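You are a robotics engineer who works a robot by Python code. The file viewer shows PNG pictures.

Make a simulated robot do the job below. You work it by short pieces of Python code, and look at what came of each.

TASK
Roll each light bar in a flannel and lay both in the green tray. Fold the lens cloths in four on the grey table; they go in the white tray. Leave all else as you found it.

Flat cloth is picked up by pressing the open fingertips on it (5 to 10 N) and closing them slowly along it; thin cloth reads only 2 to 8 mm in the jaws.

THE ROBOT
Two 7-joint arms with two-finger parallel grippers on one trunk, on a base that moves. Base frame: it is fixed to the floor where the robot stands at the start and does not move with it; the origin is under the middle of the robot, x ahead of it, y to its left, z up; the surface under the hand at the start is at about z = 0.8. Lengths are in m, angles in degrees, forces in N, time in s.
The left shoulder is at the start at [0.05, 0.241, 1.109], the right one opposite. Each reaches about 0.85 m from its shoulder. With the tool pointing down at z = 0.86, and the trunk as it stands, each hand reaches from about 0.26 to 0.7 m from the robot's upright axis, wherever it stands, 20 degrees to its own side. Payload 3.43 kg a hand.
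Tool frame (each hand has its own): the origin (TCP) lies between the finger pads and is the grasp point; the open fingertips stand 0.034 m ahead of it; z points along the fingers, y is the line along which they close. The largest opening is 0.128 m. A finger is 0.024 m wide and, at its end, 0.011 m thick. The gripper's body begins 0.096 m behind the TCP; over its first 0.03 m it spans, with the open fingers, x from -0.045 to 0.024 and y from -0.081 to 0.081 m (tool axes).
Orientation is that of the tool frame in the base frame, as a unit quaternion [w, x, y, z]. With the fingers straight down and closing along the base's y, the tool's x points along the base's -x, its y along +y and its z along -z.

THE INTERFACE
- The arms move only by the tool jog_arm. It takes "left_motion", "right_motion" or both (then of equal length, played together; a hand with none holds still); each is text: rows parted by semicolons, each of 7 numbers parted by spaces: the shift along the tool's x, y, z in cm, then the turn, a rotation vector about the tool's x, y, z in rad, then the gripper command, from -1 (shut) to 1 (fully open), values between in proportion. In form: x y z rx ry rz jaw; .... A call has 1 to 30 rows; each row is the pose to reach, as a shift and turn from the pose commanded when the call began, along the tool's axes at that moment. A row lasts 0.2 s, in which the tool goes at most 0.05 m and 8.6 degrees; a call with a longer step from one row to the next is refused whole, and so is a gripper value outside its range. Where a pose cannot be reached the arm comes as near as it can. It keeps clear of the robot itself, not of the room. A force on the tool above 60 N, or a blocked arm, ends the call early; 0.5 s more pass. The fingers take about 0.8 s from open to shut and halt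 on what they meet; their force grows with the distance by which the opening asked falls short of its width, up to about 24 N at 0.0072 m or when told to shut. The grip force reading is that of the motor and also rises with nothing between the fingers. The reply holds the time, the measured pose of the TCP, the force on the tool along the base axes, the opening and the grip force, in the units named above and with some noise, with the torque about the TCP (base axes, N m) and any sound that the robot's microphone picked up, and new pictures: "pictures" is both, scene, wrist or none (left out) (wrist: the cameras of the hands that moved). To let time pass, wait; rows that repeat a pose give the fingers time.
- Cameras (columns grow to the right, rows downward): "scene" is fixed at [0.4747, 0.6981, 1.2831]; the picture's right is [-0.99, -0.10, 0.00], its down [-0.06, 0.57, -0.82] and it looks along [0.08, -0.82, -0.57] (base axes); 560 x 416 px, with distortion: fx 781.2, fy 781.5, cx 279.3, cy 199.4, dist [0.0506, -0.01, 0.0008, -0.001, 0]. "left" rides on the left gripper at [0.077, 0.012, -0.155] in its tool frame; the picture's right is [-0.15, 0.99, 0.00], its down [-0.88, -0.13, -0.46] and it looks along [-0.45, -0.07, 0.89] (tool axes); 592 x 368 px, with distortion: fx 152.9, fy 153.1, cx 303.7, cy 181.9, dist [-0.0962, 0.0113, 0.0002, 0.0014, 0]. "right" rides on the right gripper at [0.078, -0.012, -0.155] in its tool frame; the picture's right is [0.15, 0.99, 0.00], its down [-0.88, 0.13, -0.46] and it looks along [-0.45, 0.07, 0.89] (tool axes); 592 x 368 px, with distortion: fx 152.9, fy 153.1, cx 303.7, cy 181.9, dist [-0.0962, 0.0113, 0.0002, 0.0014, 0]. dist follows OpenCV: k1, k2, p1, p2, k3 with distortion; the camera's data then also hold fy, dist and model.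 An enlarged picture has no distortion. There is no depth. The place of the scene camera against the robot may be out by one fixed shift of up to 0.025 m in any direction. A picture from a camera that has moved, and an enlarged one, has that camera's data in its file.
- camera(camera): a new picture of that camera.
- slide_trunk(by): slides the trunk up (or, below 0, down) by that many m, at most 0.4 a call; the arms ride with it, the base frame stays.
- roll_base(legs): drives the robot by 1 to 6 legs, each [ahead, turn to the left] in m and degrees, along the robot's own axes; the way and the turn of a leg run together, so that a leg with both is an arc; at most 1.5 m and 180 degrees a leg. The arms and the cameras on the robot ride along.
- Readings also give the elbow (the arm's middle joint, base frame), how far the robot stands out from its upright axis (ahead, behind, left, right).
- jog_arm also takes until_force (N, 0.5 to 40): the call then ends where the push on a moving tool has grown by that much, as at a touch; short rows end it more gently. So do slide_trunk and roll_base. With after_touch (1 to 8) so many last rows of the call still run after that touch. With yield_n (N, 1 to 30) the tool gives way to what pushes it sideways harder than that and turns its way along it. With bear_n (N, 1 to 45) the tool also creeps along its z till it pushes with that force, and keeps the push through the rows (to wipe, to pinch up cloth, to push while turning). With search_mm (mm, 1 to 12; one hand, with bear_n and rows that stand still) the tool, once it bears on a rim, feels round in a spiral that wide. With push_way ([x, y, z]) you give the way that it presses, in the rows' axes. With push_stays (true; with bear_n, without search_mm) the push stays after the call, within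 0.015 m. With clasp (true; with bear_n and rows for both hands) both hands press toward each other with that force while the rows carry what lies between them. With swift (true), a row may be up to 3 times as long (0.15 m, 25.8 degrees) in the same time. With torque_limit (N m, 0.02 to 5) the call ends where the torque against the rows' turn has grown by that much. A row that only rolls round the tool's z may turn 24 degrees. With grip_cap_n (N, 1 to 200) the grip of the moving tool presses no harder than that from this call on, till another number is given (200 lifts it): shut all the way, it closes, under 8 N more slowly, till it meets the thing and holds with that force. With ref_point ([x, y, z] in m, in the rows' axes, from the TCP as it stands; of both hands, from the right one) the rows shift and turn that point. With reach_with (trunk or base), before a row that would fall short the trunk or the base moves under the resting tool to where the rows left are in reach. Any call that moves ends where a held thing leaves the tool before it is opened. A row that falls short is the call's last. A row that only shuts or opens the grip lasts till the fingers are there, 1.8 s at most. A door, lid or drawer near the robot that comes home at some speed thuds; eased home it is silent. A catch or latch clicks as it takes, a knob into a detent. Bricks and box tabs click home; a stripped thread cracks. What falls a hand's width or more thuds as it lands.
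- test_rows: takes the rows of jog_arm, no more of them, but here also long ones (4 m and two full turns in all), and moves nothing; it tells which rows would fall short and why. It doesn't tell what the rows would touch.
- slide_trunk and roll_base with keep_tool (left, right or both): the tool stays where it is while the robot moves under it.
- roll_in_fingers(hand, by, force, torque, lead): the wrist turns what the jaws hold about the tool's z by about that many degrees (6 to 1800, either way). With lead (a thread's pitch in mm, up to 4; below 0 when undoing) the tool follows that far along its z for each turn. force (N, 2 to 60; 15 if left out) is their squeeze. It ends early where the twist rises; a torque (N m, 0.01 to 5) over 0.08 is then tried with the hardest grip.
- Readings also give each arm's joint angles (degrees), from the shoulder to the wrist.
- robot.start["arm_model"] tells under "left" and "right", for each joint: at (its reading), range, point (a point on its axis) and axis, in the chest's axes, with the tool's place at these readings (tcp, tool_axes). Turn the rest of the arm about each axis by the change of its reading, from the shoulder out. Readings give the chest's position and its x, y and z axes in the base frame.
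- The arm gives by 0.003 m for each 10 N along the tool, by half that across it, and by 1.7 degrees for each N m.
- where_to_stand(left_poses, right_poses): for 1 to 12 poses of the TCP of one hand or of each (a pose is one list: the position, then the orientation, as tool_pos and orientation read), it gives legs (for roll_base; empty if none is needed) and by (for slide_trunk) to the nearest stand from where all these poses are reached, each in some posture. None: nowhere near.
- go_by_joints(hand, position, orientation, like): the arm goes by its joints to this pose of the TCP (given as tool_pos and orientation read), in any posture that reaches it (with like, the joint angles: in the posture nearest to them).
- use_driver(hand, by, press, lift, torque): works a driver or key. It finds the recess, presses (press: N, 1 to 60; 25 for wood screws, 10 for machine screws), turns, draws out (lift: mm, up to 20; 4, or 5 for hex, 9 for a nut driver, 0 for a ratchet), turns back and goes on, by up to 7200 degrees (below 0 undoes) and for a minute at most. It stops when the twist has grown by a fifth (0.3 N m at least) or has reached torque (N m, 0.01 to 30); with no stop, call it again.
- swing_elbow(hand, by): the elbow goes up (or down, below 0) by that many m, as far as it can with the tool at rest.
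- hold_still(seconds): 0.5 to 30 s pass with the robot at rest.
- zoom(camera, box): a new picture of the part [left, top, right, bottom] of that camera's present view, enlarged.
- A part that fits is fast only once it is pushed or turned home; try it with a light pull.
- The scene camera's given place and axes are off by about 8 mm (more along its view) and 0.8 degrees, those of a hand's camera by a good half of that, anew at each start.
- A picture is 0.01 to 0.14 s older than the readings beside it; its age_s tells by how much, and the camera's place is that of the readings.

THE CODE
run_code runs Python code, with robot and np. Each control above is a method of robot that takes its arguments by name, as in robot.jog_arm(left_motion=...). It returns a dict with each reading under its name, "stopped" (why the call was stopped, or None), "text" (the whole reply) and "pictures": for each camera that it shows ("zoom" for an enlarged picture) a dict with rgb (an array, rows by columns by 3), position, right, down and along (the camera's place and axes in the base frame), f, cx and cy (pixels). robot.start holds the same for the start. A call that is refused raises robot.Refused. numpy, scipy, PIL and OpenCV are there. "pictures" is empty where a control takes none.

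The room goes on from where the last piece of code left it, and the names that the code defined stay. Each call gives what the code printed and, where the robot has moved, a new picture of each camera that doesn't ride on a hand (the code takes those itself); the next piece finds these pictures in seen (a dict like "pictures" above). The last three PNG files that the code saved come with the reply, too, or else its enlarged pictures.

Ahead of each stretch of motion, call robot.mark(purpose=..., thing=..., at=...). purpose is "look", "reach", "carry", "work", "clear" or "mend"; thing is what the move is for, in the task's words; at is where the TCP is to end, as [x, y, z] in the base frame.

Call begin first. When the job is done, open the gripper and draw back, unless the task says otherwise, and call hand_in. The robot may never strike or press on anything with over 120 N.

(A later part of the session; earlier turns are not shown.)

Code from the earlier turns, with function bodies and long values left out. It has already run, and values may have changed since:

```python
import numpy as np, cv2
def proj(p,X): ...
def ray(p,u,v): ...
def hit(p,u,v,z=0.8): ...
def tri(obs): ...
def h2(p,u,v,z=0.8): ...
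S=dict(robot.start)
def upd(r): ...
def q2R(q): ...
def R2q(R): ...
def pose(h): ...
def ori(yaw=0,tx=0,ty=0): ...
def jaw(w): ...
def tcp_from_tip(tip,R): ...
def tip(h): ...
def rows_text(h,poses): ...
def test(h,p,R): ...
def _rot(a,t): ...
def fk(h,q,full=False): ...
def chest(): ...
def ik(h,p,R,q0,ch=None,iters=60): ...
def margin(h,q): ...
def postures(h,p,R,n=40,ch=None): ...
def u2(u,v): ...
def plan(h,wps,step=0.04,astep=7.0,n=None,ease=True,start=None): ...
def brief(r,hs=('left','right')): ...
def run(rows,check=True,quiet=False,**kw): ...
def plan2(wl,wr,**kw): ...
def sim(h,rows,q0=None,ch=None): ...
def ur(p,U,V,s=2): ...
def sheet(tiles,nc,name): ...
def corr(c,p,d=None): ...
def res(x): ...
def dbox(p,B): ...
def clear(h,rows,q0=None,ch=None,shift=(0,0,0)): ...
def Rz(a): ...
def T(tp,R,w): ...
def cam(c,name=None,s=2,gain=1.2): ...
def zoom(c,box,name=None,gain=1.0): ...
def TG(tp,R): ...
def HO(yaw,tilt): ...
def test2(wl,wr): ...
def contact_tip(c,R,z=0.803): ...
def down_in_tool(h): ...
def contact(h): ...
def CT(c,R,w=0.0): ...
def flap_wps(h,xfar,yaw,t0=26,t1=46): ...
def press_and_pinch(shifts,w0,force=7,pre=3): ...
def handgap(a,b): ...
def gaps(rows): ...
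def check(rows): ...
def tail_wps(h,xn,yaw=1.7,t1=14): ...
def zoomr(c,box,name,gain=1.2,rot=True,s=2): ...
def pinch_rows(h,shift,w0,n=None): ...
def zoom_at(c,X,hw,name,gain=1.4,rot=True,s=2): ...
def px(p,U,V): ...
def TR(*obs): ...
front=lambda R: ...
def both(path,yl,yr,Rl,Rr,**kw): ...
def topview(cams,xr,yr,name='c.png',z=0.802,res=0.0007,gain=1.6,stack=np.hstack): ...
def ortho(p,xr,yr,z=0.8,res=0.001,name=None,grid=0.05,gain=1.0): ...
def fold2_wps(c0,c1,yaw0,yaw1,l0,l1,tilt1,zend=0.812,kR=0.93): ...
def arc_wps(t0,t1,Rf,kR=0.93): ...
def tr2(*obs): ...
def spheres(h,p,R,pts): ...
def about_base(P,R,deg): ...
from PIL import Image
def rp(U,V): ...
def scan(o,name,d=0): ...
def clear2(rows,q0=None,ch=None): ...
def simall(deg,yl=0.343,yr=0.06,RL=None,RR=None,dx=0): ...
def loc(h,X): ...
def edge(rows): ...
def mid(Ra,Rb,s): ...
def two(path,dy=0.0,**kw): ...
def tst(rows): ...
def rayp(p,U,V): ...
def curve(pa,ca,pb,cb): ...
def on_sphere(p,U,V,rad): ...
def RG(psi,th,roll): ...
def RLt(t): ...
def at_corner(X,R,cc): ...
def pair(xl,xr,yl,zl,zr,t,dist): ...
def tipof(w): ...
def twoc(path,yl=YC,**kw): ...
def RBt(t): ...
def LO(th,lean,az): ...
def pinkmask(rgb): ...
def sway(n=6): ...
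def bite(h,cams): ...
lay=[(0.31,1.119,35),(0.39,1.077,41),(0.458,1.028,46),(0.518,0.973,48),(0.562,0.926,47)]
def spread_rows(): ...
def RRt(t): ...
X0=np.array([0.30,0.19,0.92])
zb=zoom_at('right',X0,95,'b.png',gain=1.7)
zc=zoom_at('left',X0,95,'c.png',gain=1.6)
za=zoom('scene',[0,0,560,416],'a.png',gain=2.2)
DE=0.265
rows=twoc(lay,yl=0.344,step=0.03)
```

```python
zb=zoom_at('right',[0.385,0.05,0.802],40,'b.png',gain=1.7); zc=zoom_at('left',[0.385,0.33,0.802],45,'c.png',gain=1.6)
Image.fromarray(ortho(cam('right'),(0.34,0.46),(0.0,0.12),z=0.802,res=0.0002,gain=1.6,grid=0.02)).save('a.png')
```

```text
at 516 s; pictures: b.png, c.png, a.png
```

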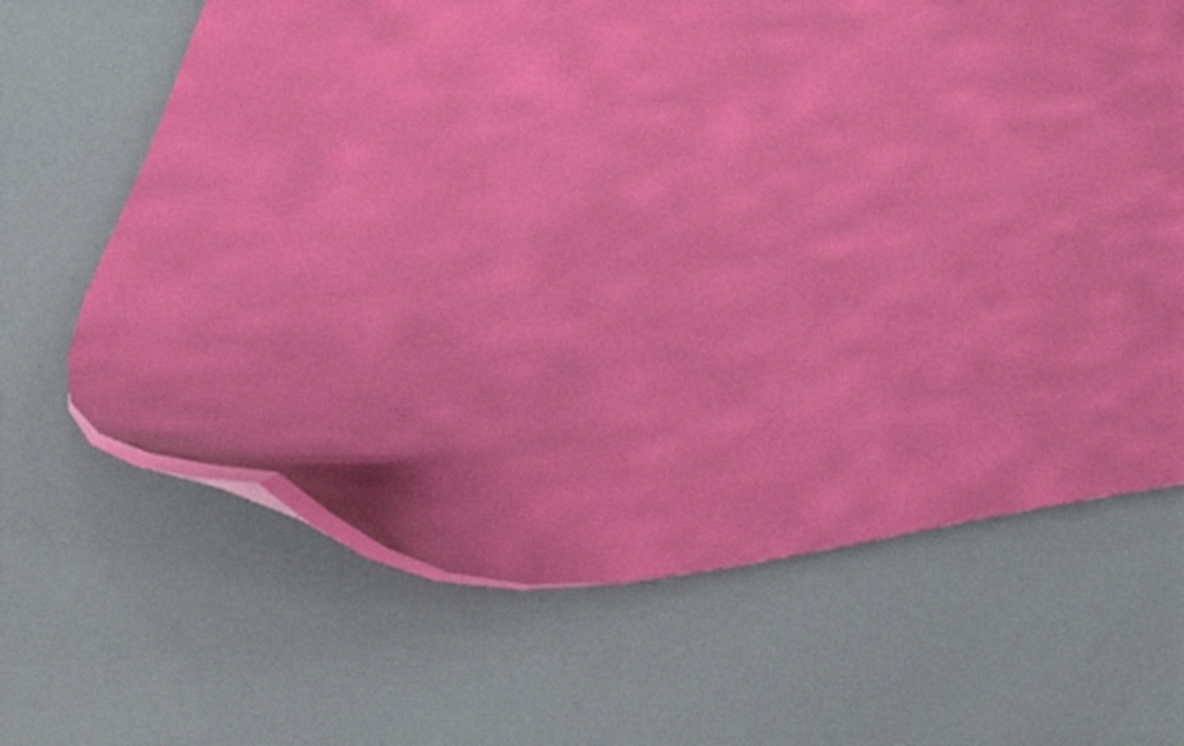

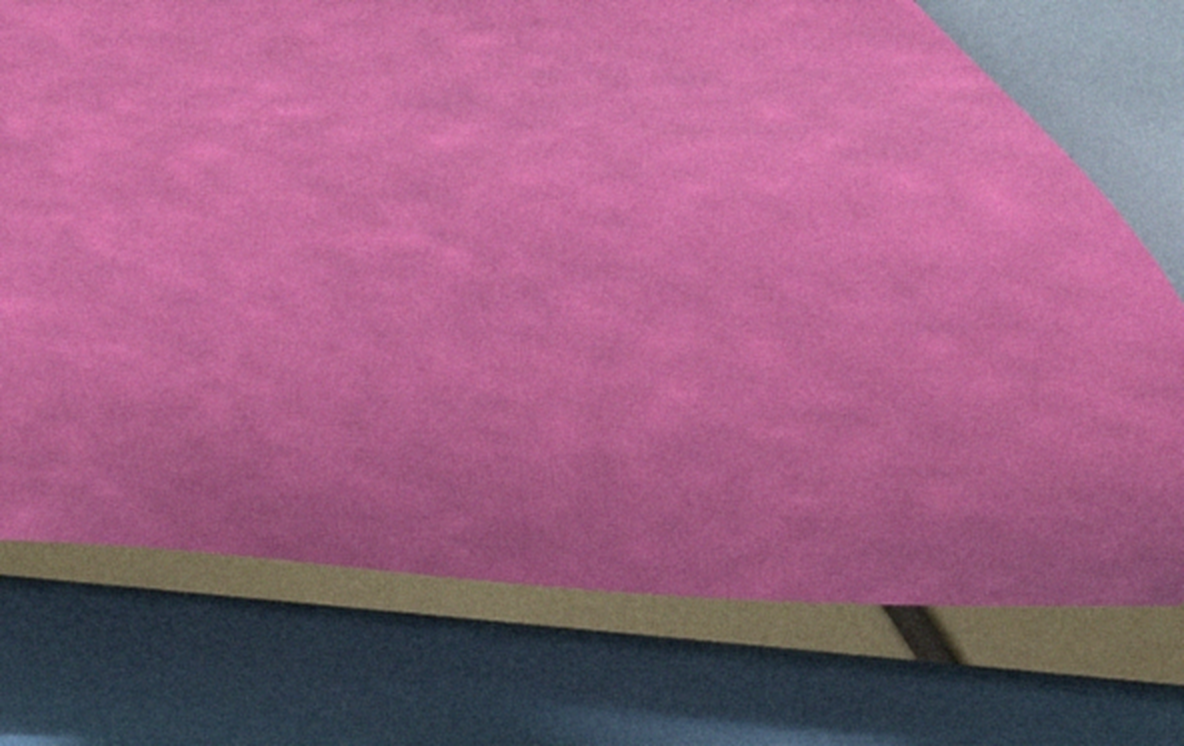

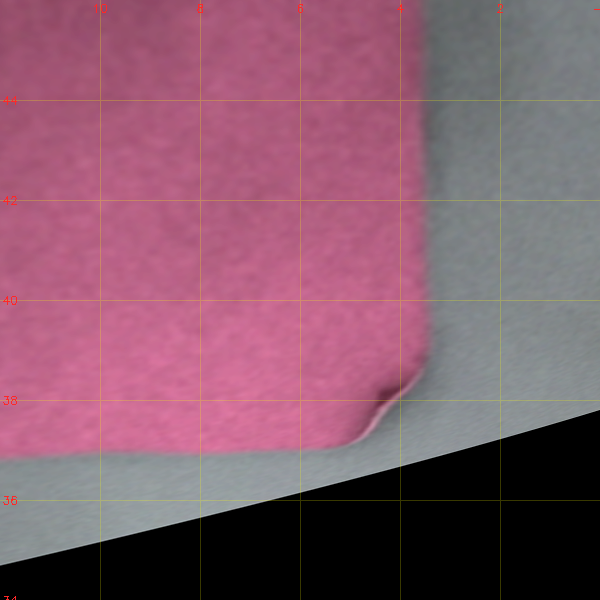

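```python
W=[pair(xl,xr,yl,z,z,t,DE) for xl,xr,yl,z,t in ((0.505,0.508,0.345,0.946,46),(0.443,0.449,0.346,0.922,44),(0.396,0.404,0.347,0.876,42),(0.373,0.382,0.347,0.836,42))]
rows=plan2([w[0] for w in W],[w[1] for w in W],step=0.028)
check(rows); print(np.round(edge(rows),3), [tipof(rows[h][-1]).round(3) for h in rows])
robot.mark(purpose='work',thing='pink lens cloth',at=list(map(float,rows['left'][-1][0])))
r=run(rows)
topview(['scene','left','right'],(0.30,0.58),(0.0,0.40),'c.png',res=0.0008)
ps=cam('scene','s.png',gain=1.8)
```

```text
left rows 11 ik True shelf clearance 0.069 at row 0 min margin 16 q end [ 109.   82. -130.  128.   39.  -46.    4.] elbow [0.006 0.547 1.114]
right rows 11 ik True shelf clearance 0.049 at row 0 min margin 15 q end [ 106.   -8. -120.  101. -120.   76. -124.] elbow [ 0.246 -0.178  1.184]
hand gap 0.141 at row 8
[0.265 0.265 0.265 0.265 0.265 0.265 0.265 0.265 0.265 0.265 0.265] [array([0.395, 0.341, 0.815]), array([0.398, 0.054, 0.823])]
t 518.7 stopped: None
  left tcp [0.3707 0.3413 0.8418] tip [0.3933 0.3397 0.8164] F [-0.7, -2.1, 0.9] w 0.0018 g 23.5 q [105.9, 82.6, -127.0, 128.5, 39.2, -46.3, 4.4]
  right tcp [0.374  0.0563 0.8485] tip [0.3968 0.0541 0.8234] F [0.6, 1.2, 2.2] w 0.0018 g 24.0 q [106.5, -8.1, -119.8, 101.1, -119.5, 75.6, -123.7]
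  > left joints allow a turn about the tool's z of: [180.0, -170.0]
  > right joints allow a turn about the tool's z of: [330.0, -50.0]
at 519 s; pictures: scene, c.png, s.png
```

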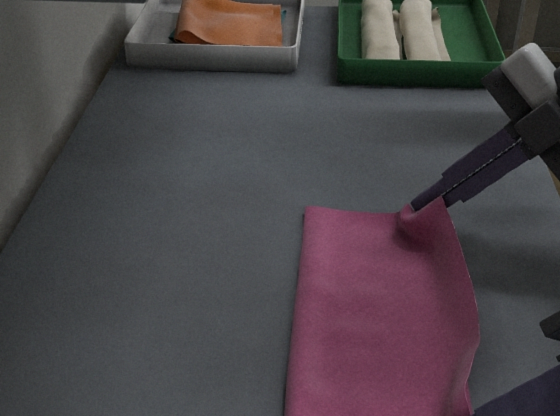

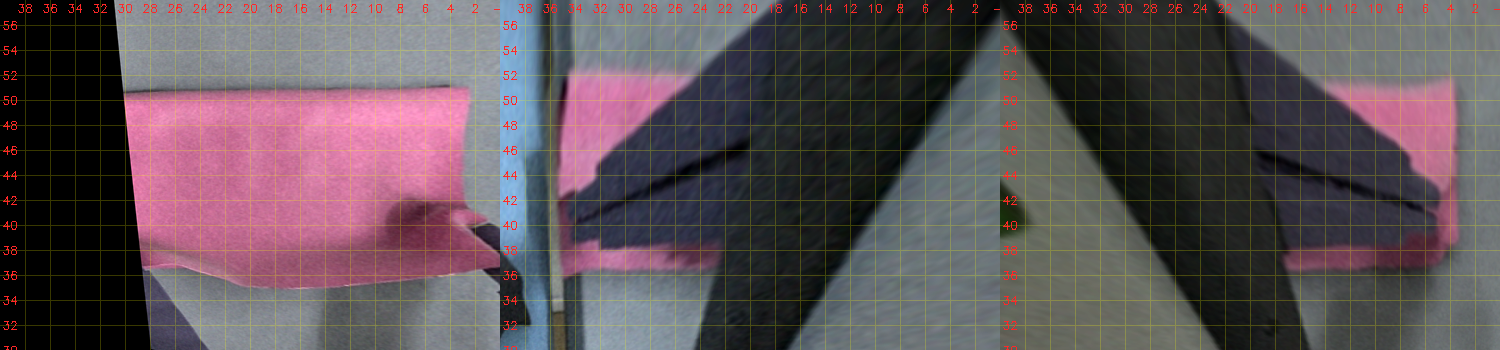

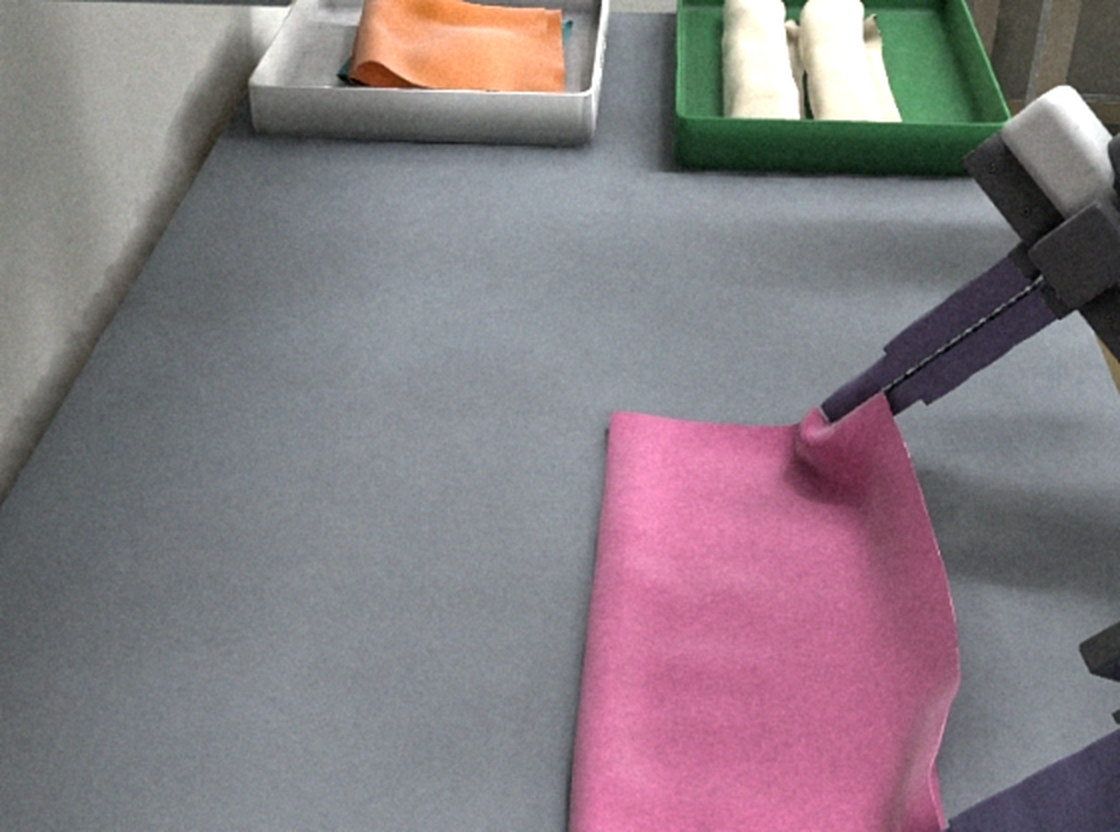

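```python
a,b=pair(0.364,0.364,0.347,0.839,0.836,42,DE)
rows=plan2([a],[b],step=0.008)
La,Ra=rows['left'][-1],rows['right'][-1]
wo=jaw(0.018)
rows['left']+=[(La[0]+[0,0,0.002],La[1],wo)]*2; rows['right']+=[(Ra[0],Ra[1],wo)]*2
La,Ra=rows['left'][-1],rows['right'][-1]
RF=ori(0,0,-61)
tl_,tr_=tipof(La),tipof(Ra)
wl=[T(tl_+[-0.008,0.022,0.004],La[1],0.018),T(tl_+[-0.018,0.045,0.01],mid(La[1],RF,0.15),0.022),T((0.355,0.395,0.828),mid(La[1],RF,0.6),0.034),T((0.351,0.392,0.82),RF,0.044)]
wr=[T(tr_+[-0.008,-0.022,0.005],Ra[1],0.018),T(tr_+[-0.014,-0.055,0.025],mid(Ra[1],HO(10,45),0.1),0.022),T((0.385,-0.13,0.93),mid(Ra[1],HO(10,45),0.55),0.035),T((0.385,-0.28,1.0),HO(10,45),0.04)]
na=len(plan('left',wl,start=La,step=0.035)); 
rows['left']+=plan('left',wl,start=La,step=0.035); rows['right']+=plan('right',wr,start=Ra,step=0.03,n=na+1)
print(len(rows['left']),len(rows['right']))
check(rows); clear2(rows['left']); tst({h:v+[v[-1]]*(max(map(len,rows.values()))-len(v)) for h,v in rows.items()})
for h in rows: print(np.round([tipof(x) for x in rows[h][:12]],3))
```

```text
26 27
left rows 26 ik True shelf clearance 0.240 at row 0 min margin 0 q end [  79.   63. -111.   44.  164.  -95.  -32.] elbow [0.103 0.509 1.071]
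right rows 27 ik True shelf clearance 0.198 at row 17 min margin 6 q end [ 134.   81. -117.  135. -107.   65. -130.] elbow [ 0.008 -0.544  1.15 ]
hand gap 0.141 at row 0
left shelf-2 clearance 0.052 at row 22
every row is in reach
[[0.392 0.34  0.817]
 [0.389 0.34  0.817]
 [0.387 0.341 0.818]
 [0.386 0.341 0.818]
 [0.386 0.341 0.82 ]
 [0.386 0.341 0.82 ]
 [0.381 0.353 0.822]
 [0.377 0.366 0.825]
 [0.373 0.376 0.828]
 [0.369 0.383 0.83 ]
 [0.367 0.388 0.83 ]
 [0.365 0.39  0.829]]
[[ 0.393  0.054  0.823]
 [ 0.388  0.054  0.823]
 [ 0.383  0.054  0.823]
 [ 0.38   0.054  0.823]
 [ 0.38   0.054  0.823]
 [ 0.38   0.054  0.823]
 [ 0.377  0.047  0.824]
 [ 0.373  0.037  0.826]
 [ 0.369  0.023  0.832]
 [ 0.366  0.006  0.843]
 [ 0.366 -0.011  0.854]
 [ 0.368 -0.029  0.866]]
at 519 s; pictures: scene
```

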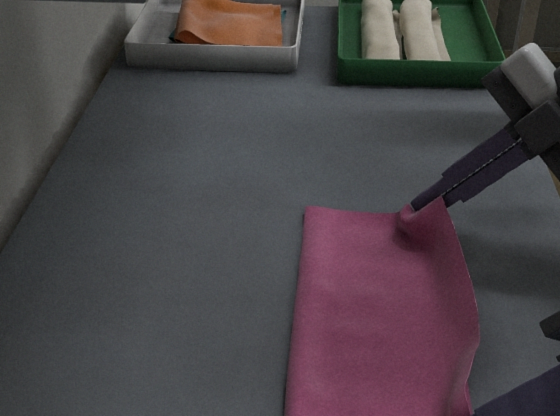

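```python
robot.mark(purpose='clear',thing='pink lens cloth',at=list(map(float,rows['left'][-1][0])))
r=run(rows)
if r and not r['stopped']:
    robot.mark(purpose='reach',thing='pink lens cloth',at=list(map(float,pose('left')[0]+[0.083,0,0])))
    r=upd(robot.roll_base(legs=[[0.083,0]])); brief(r); print(S['robot x, y, heading'])
topview(['scene','left','right'],(0.30,0.58),(0.0,0.40),'c.png',res=0.0008)
ps=cam('scene','s.png',gain=1.8); zc=zoom_at('left',[0.435,0.345,0.802],110,'a.png',gain=1.5)
```

```text
t 524.9 stopped: None
  left tcp [0.352  0.4218 0.8369] tip [0.3521 0.3921 0.8204] F [1.5, -2.1, 1.9] w 0.0418 g 0.0 q [73.1, 63.3, -98.7, 44.3, 157.4, -96.2, -29.5]
  right tcp [ 0.3615 -0.2831  1.0251] tip [ 0.3852 -0.279   1.001 ] F [-2.1, 1.6, -0.2] w 0.0378 g 0.1 q [133.9, 80.0, -116.7, 135.3, -106.3, 65.6, -130.1]
  > left joints allow a turn about the tool's z of: [150.0, -200.0]
  > right joints allow a turn about the tool's z of: [300.0, -40.0]
t 526.2 stopped: None
  left tcp [0.435  0.4221 0.8369] tip [0.435  0.3924 0.8204] F [1.2, -1.0, 3.0] w 0.0418 g 0.1 q [73.1, 63.2, -98.7, 44.3, 157.4, -96.2, -29.6]
  right tcp [ 0.4439 -0.2834  1.0246] tip [ 0.4675 -0.2793  1.0005] F [-1.5, -0.4, 1.1] w 0.0378 g 0.0 q [133.9, 80.2, -116.7, 135.3, -106.3, 65.6, -130.2]
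[-0.0168, -0.0001, 0.0]
at 526 s; pictures: scene, c.png, s.png, a.png
```

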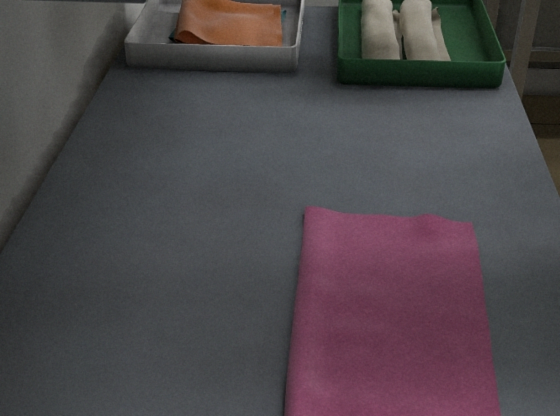

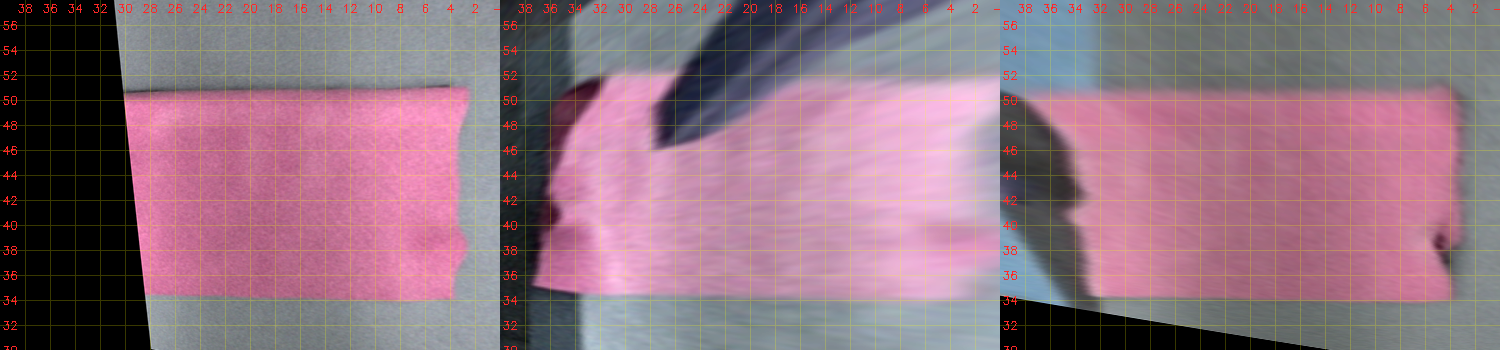

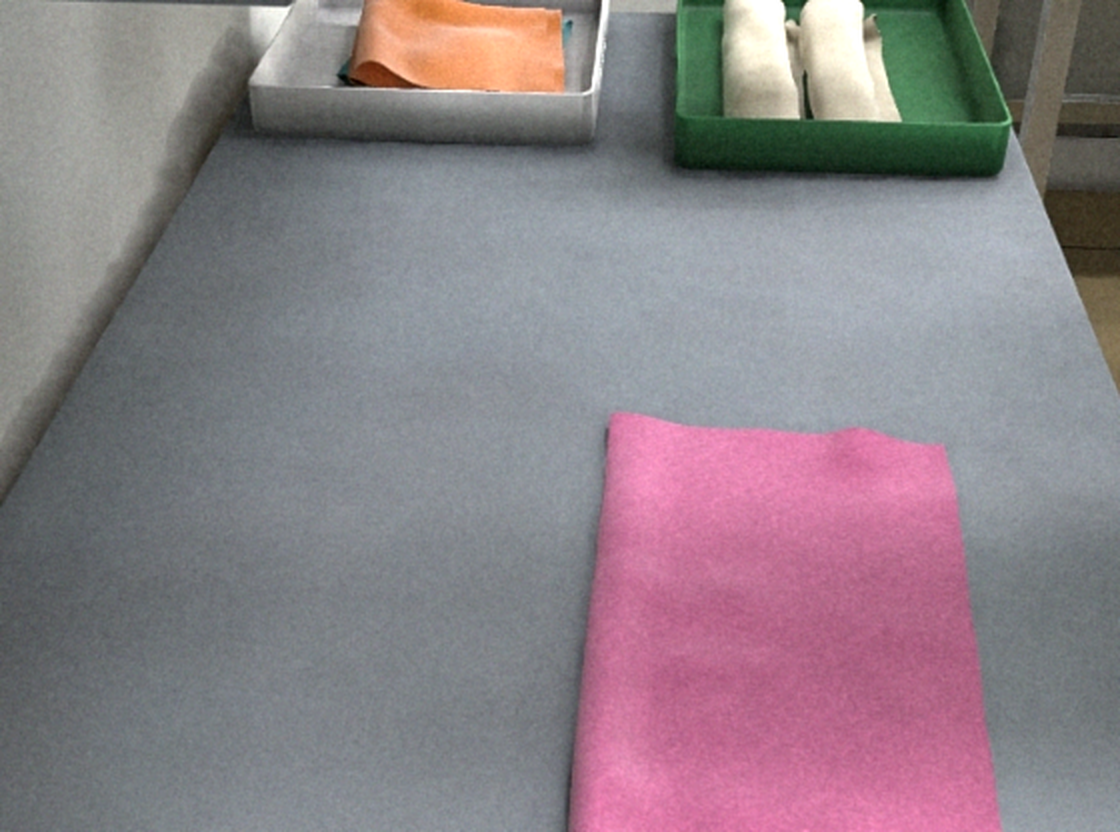

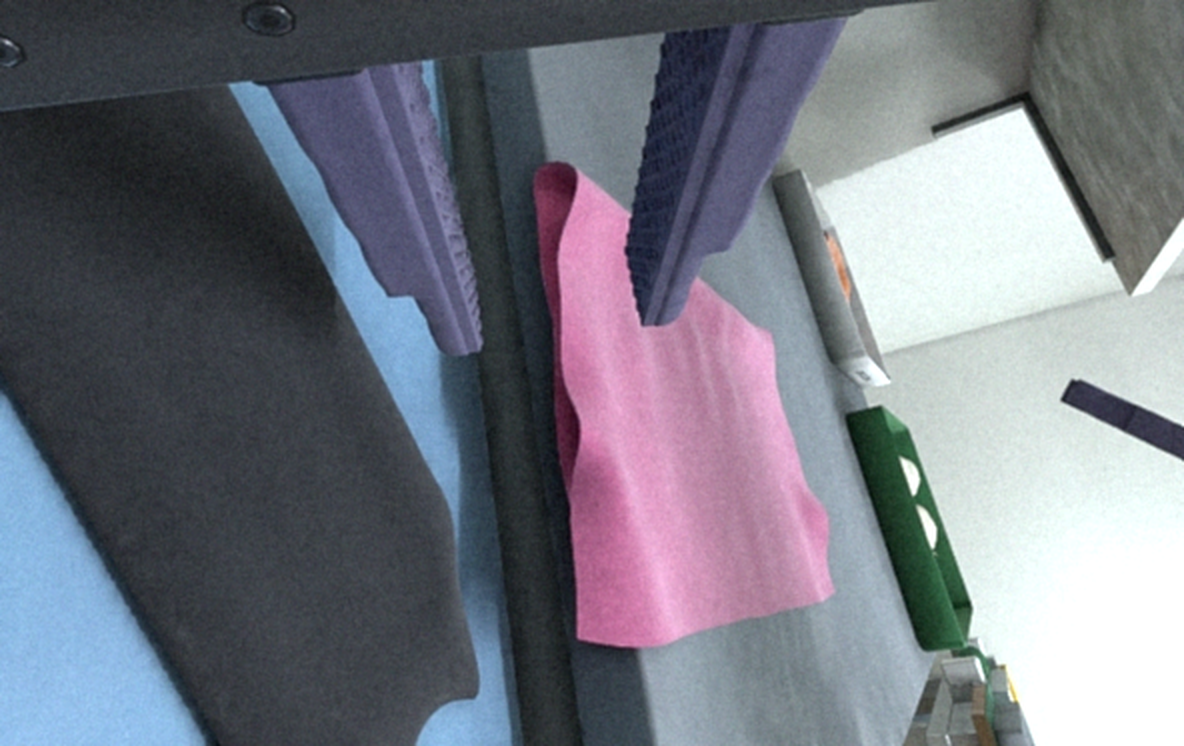

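```python
print('table edge'); 
for U,V in ((525,55),(541,155),(640,650),(650,740)): print(hit(zc,*px(zc,U,V),0.800).round(4))
zc=zoom_at('left',[0.435,0.348,0.802],55,'a.png',gain=1.5)
zb=zoom_at('right',[0.43,0.33,0.805],35,'b.png',gain=1.8)
print(pose('left'),zc['position'])
```

```text
table edge
[0.5644 0.3442 0.8   ]
[0.5146 0.3444 0.8   ]
[0.3453 0.3316 0.8   ]
[0.3236 0.3353 0.8   ]
(array([0.435 , 0.4221, 0.8369]), Rotation.from_matrix(array([[-1.    ,  0.0017, -0.001 ],
                            [ 0.0017,  0.4859, -0.874 ],
                            [-0.001 , -0.874 , -0.486 ]]))) [0.3605 0.5659 0.9049]
at 526 s; pictures: a.png, b.png
```

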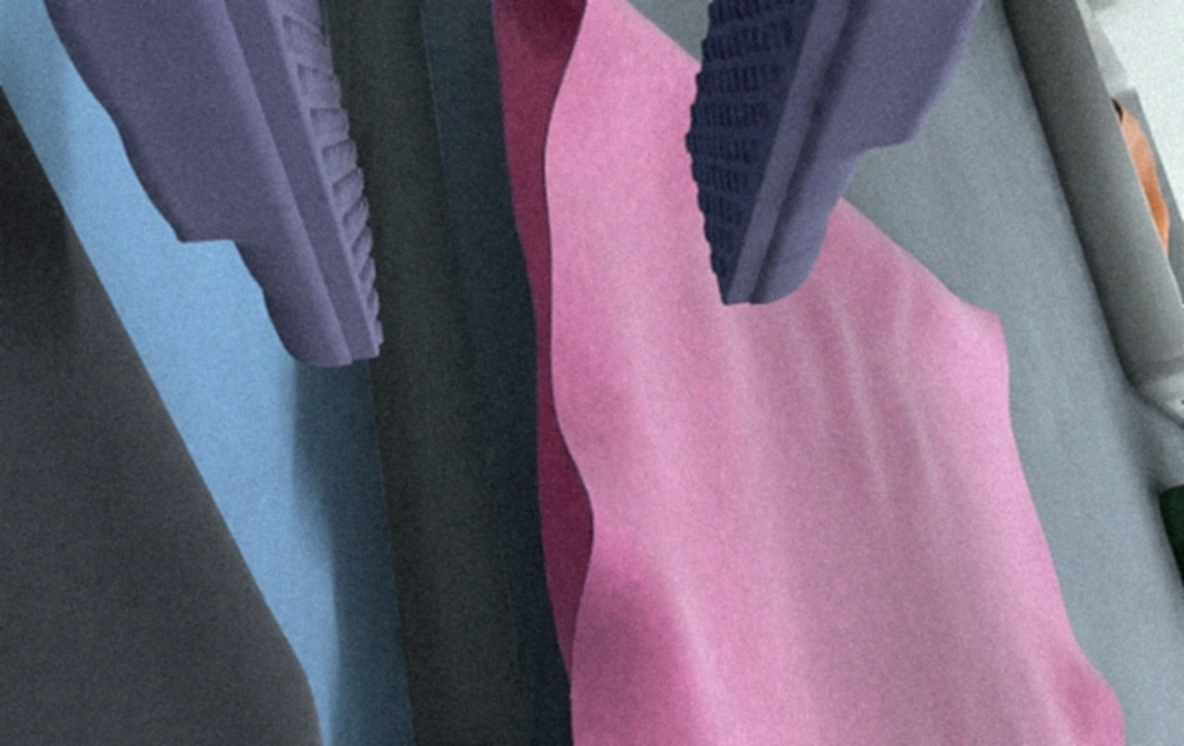

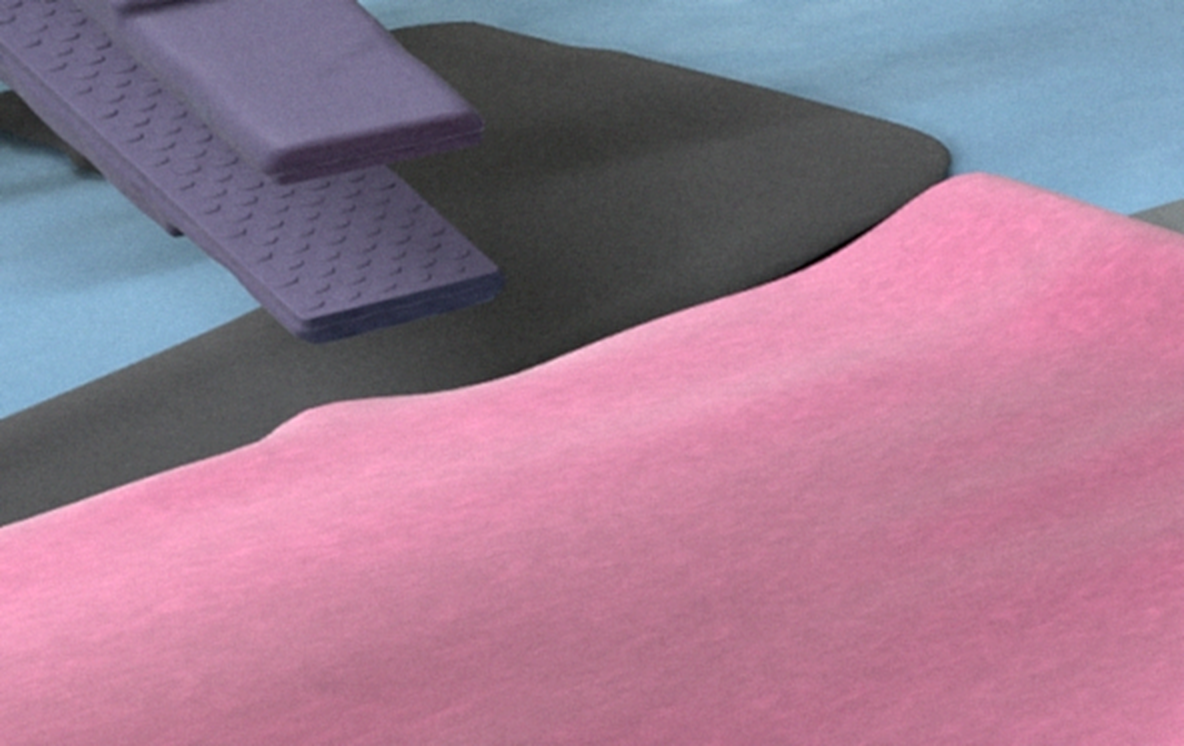

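```python
XG=0.433
z0=zc
rows={'left':plan('left',[T((XG,0.375,0.802),RF,0.044),T((XG,0.352,0.7925),RF,0.044),T((XG,0.3305,0.7945),RF,0.044)],step=0.015)}
robot.mark(purpose='reach',thing='pink lens cloth',at=list(map(float,rows['left'][-1][0])))
r=run(rows)
zc=zoom_at('left',[XG,0.345,0.797],55,'a.png',gain=1.8)
zb=zoom_at('right',[0.43,0.33,0.805],35,'b.png',gain=1.8)
```

```text
t 528.7 stopped: None
  left tcp [0.4323 0.3598 0.8112] tip [0.4324 0.3301 0.7947] F [1.9, -1.0, 1.9] w 0.0418 g 0.1 q [61.0, 65.9, -82.8, 60.7, 150.2, -84.1, -22.8]
  > left joints allow a turn about the tool's z of: [150.0, -200.0]
at 529 s; pictures: scene, a.png, b.png
```

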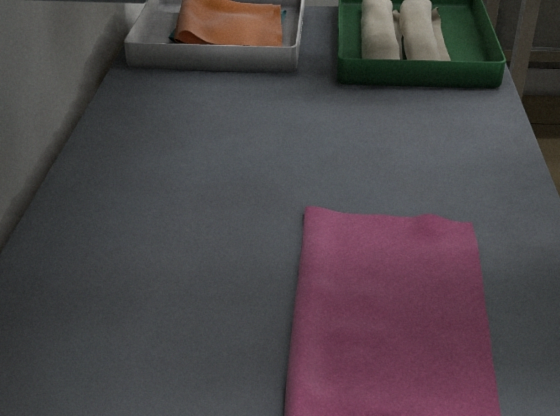

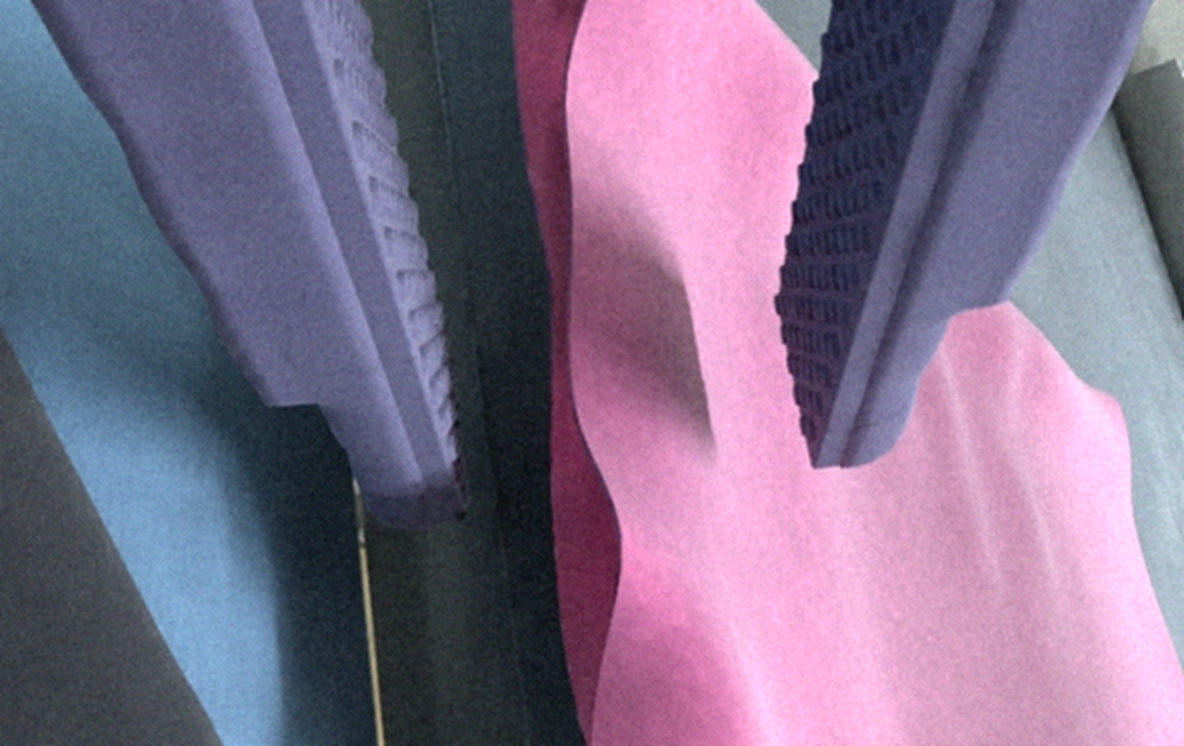

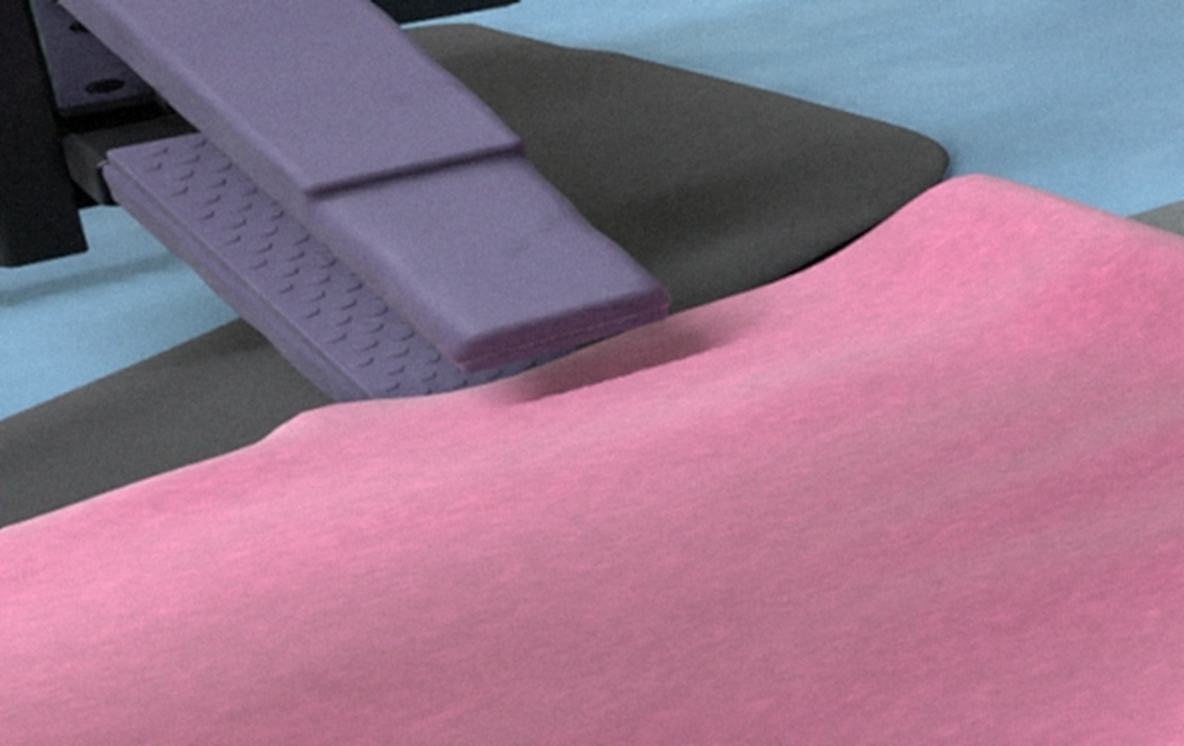

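```python
print('bump',TR((z0,593,520),(zc,621,550)))
print('top edge'); curve(zc,[(567,100),(571,200),(571,300),(575,400),(600,470)],z0,[(585,0),(565,55),(550,110),(545,170),(549,250),(550,330),(553,400),(565,440),(585,485),(593,520),(585,590),(572,680)])
print('bottom edge'); curve(zc,[(520,100),(535,200),(550,300),(552,400),(553,520)],z0,[(492,0),(503,130),(515,210),(530,290),(537,380),(538,470),(545,570),(570,675)])
# single-view: edge height for assumed y
for nm,U,V in (('top',571,330),('bottom',551,330)):
    d=ray(zc,*px(zc,U,V)); 
    print(nm,[ (zc['position']+d*(y-zc['position'][1])/d[1]).round(4) for y in (0.344,0.348,0.352,0.356)])
print('shadow line (table edge bend)',hit(zc,*px(zc,700,350),0.804).round(4))
d=ray(zc,*px(zc,487,400)); print('table lower edge',[ (zc['position']+d*(y-zc['position'][1])/d[1]).round(4) for y in (0.330,0.334,0.338)])
d0=ray(z0,*px(z0,480,400)); print('table lower edge z0',[ (z0['position']+d0*(y-z0['position'][1])/d0[1]).round(4) for y in (0.330,0.334,0.338)])
p,R=pose('left'); 
for nm,U,V,yy in (('lower tip',465,517,0.021),('upper tip',815,467,-0.021)):
    d=R.inv().apply(ray(zc,*px(zc,U,V))); c=loc('left',zc['position']); print(nm,(c+d*(0.012-c[0])/d[0]).round(4))
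```

```text
bump (array([0.411 , 0.342 , 0.7967]), np.float64(1.6))
top edge
   [0.4605 0.3583 0.8061] 0.1
   [0.3298 0.5821 0.9149] nan
   [0.2691 0.6932 0.9677] nan
   [0.2926 0.6632 0.9544] nan
   [0.3051 0.6479 0.9463] nan
bottom edge
   [0.4618 0.3603 0.801 ] 0.1
   [0.1705 0.8303 1.0461] nan
   [0.2032 0.7997 1.0302] nan
   [0.2746 0.6923 0.9753] nan
   [0.3114 0.6364 0.9468] nan
top [array([0.4388, 0.344 , 0.7949]), array([0.4368, 0.348 , 0.797 ]), array([0.4348, 0.352 , 0.7991]), array([0.4327, 0.356 , 0.8012])]
bottom [array([0.4398, 0.344 , 0.7921]), array([0.4377, 0.348 , 0.7943]), array([0.4357, 0.352 , 0.7964]), array([0.4336, 0.356 , 0.7986])]
shadow line (table edge bend) [0.4384 0.3268 0.804 ]
table lower edge [array([0.4405, 0.33  , 0.7733]), array([0.4386, 0.334 , 0.7757]), array([0.4366, 0.338 , 0.7782])]
table lower edge z0 [array([0.4385, 0.33  , 0.7736]), array([0.4372, 0.334 , 0.7758]), array([0.4358, 0.338 , 0.778 ])]
lower tip [0.012  0.0224 0.0316]
upper tip [ 0.012  -0.0211  0.0314]
at 529 s; pictures: none, as the robot has not moved
```

```python
def lowtip(yl,zl,w):
    t=np.array([yl,zl])-(w/2+0.0005)*np.array([0.486,-0.874])+0.0025*np.array([-0.874,-0.486]); return (XG,t[0],t[1])
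seq=[(0.3385,0.778,0.043),(0.3378,0.787,0.034),(0.3375,0.796,0.024),(0.337,0.803,0.016),(0.335,0.808,0.012)]
rows=[T(lowtip(*s),RF,s[2]) for s in seq]+[TG(lowtip(0.335,0.809,0.003),RF)]*2
print(np.round([tipof(x) for x in rows],4))
r=run({'left':rows})
zc=zoom_at('left',[XG,0.345,0.81],45,'a.png',gain=1.8)
zb=zoom_at('right',[0.43,0.33,0.81],35,'b.png',gain=1.8)
```

```text
[[0.433  0.3256 0.796 ]
 [0.433  0.3271 0.8011]
 [0.433  0.3292 0.8057]
 [0.433  0.3307 0.8092]
 [0.433  0.3297 0.8125]
 [0.433  0.3318 0.8095]
 [0.433  0.3318 0.8095]]
t 530.2 stopped: None
  left tcp [0.4335 0.3619 0.8263] tip [0.4336 0.3322 0.8098] F [1.5, -1.1, 1.3] w 0.0023 g 24.1 q [62.1, 67.0, -81.9, 62.0, 149.6, -84.8, -20.7]
  > left joints allow a turn about the tool's z of: [160.0, -200.0]
at 530 s; pictures: scene, a.png, b.png
```

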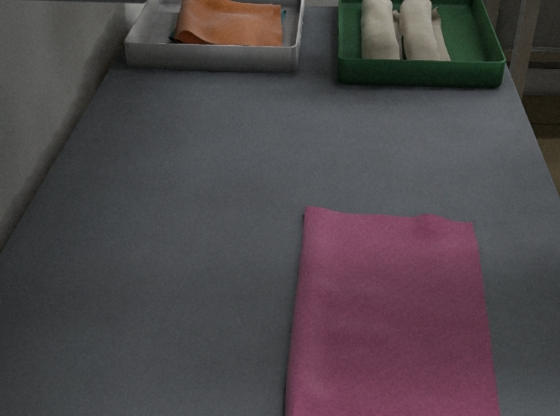

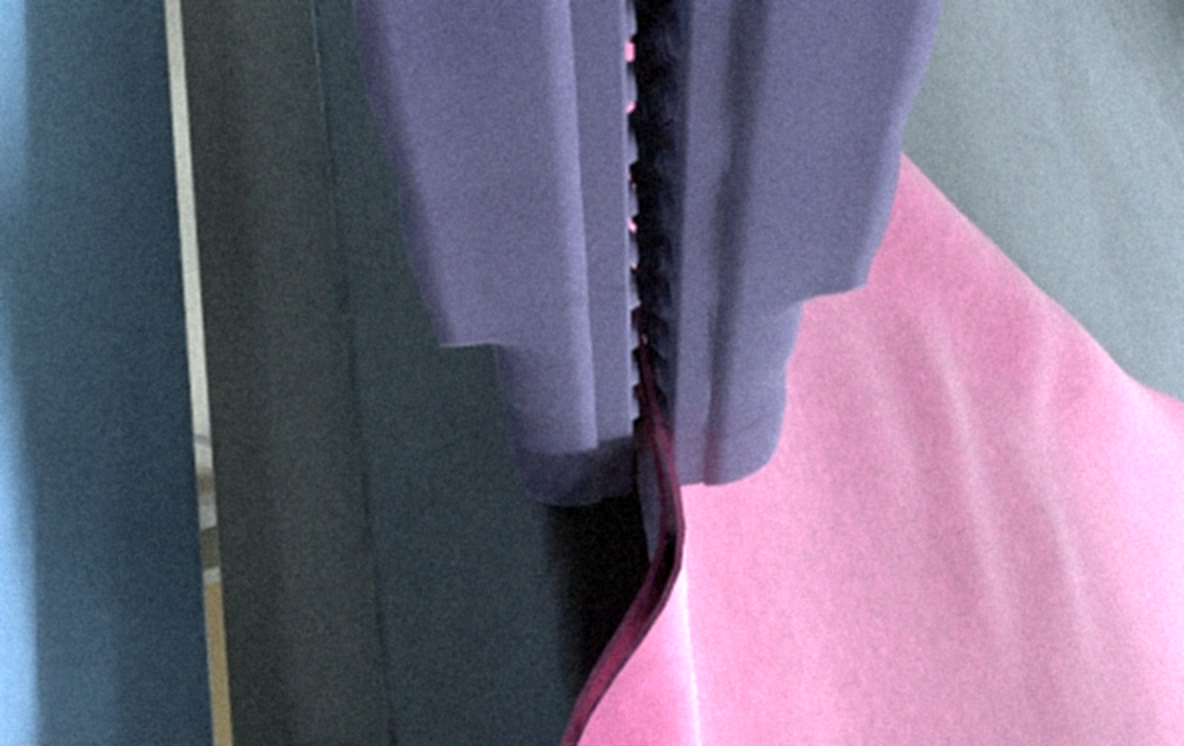

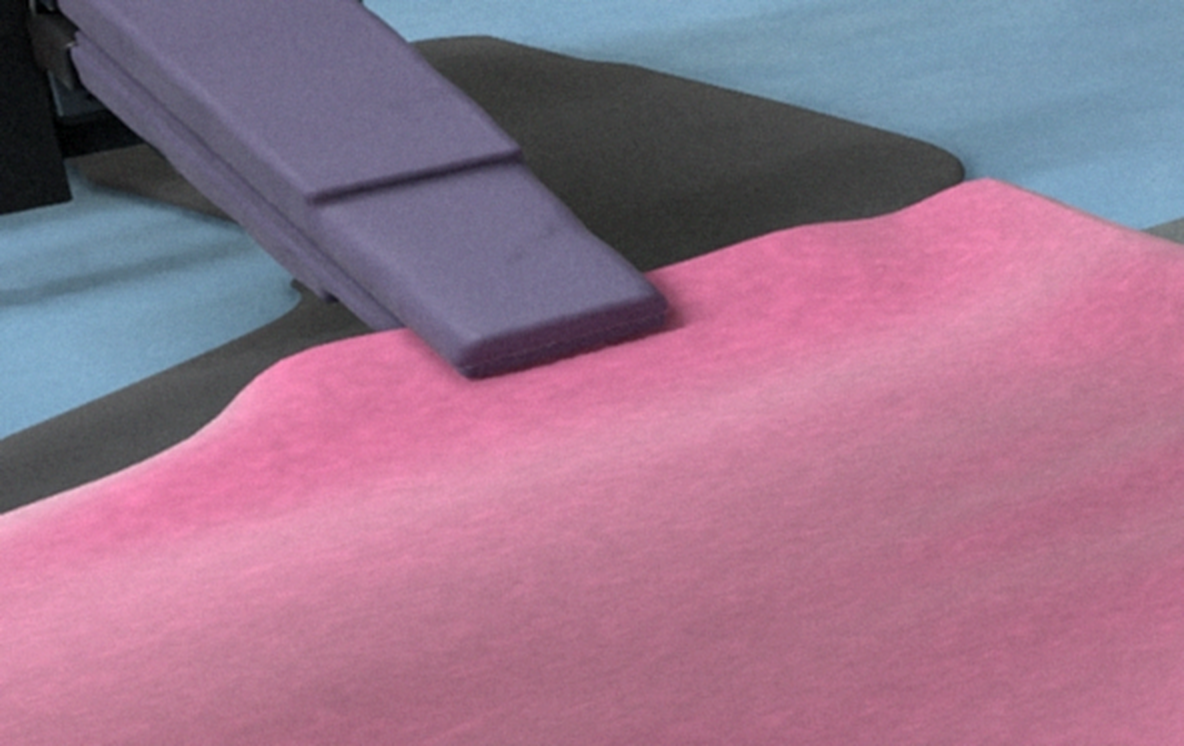

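```python
t0=tip('left')
for A_ in (103,111,118):
    wl=arc_wps(t0,[0.438,0.053,0.818],lambda s:Rz(2*s)*ori(0,0,-61+A_*min(1,s*1.1)))
    rows={'left':plan('left',wl,step=0.03)}
    print(A_); check(rows); tst(rows)
```

```text
103
left rows 20 ik True shelf clearance 0.062 at row 15 min margin 1 q end [  90.  -17. -111.   55.   90. -113.   71.] elbow [0.324 0.135 1.103]
hand gap 0.071 at row 19
every row is in reach
111
left rows 21 ik False shelf clearance 0.061 at row 15 min margin 0 q end [  89.  -23. -118.   47.   91. -115.   68.] elbow [0.311 0.105 1.095]
hand gap 0.045 at row 20
left hand would fall short: row 18, 19, 20, 21 (row 18: the arm would meet the robot's body; short by 0.009 m and 2.0 degrees; no clear posture reaches the last pose from here; it does with the tool turned by [-15.0, 0.0, 0.0] degrees about the base axes; with reach_with the robot looks for a place from which the rows are in reach)
118
left rows 22 ik False shelf clearance 0.062 at row 15 min margin 0 q end [  90.  -23. -122.   50.   92. -115.   69.] elbow [0.312 0.106 1.097]
hand gap 0.036 at row 19
left hand would fall short: row 18, 19, 20, 21, 22 (row 18: the arm would meet the robot's body; short by 0.007 m and 2.0 degrees; no clear posture reaches the last pose from here; it does with the tool turned by [-15.0, 0.0, 0.0] degrees about the base axes; with reach_with the robot looks for a place from which the rows are in reach)
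at 530 s; pictures: scene
```

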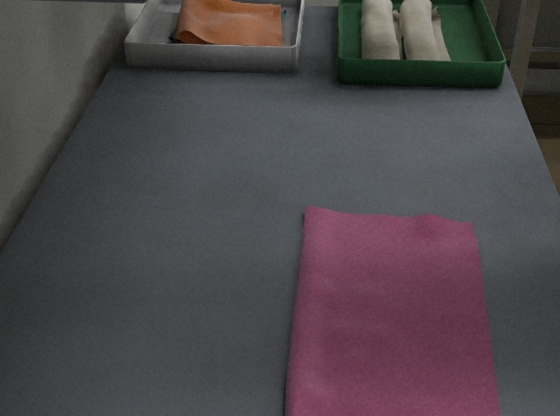

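```python
wl=arc_wps(t0,[0.438,0.053,0.818],lambda s:Rz(2*s)*ori(0,0,-61+102.5*min(1,s*1.25)))
rows={'left':plan('left',wl,step=0.026)}
g_=check(rows)
robot.mark(purpose='work',thing='pink lens cloth',at=list(map(float,rows['left'][-1][0])))
if g_>0.04: r=run(rows)
topview(['scene','left'],(0.30,0.58),(-0.02,0.26),'c.png',res=0.0005)
za=zoom_at('scene',[0.43,0.11,0.81],150,'a.png',gain=1.8)
```

```text
left rows 22 ik True shelf clearance 0.062 at row 16 min margin 0 q end [  91.  -17. -113.   55.   91. -111.   71.] elbow [0.325 0.136 1.108]
hand gap 0.072 at row 21
t 535.0 stopped: None
  left tcp [0.4371 0.0303 0.843 ] tip [0.4363 0.0528 0.8175] F [-1.3, 1.2, -1.4] w 0.0023 g 24.2 q [94.8, -18.1, -118.4, 56.1, 98.2, -107.7, 71.0]
  > left joints allow a turn about the tool's z of: [240.0, -10.0]
at 535 s; pictures: scene, c.png, a.png
```

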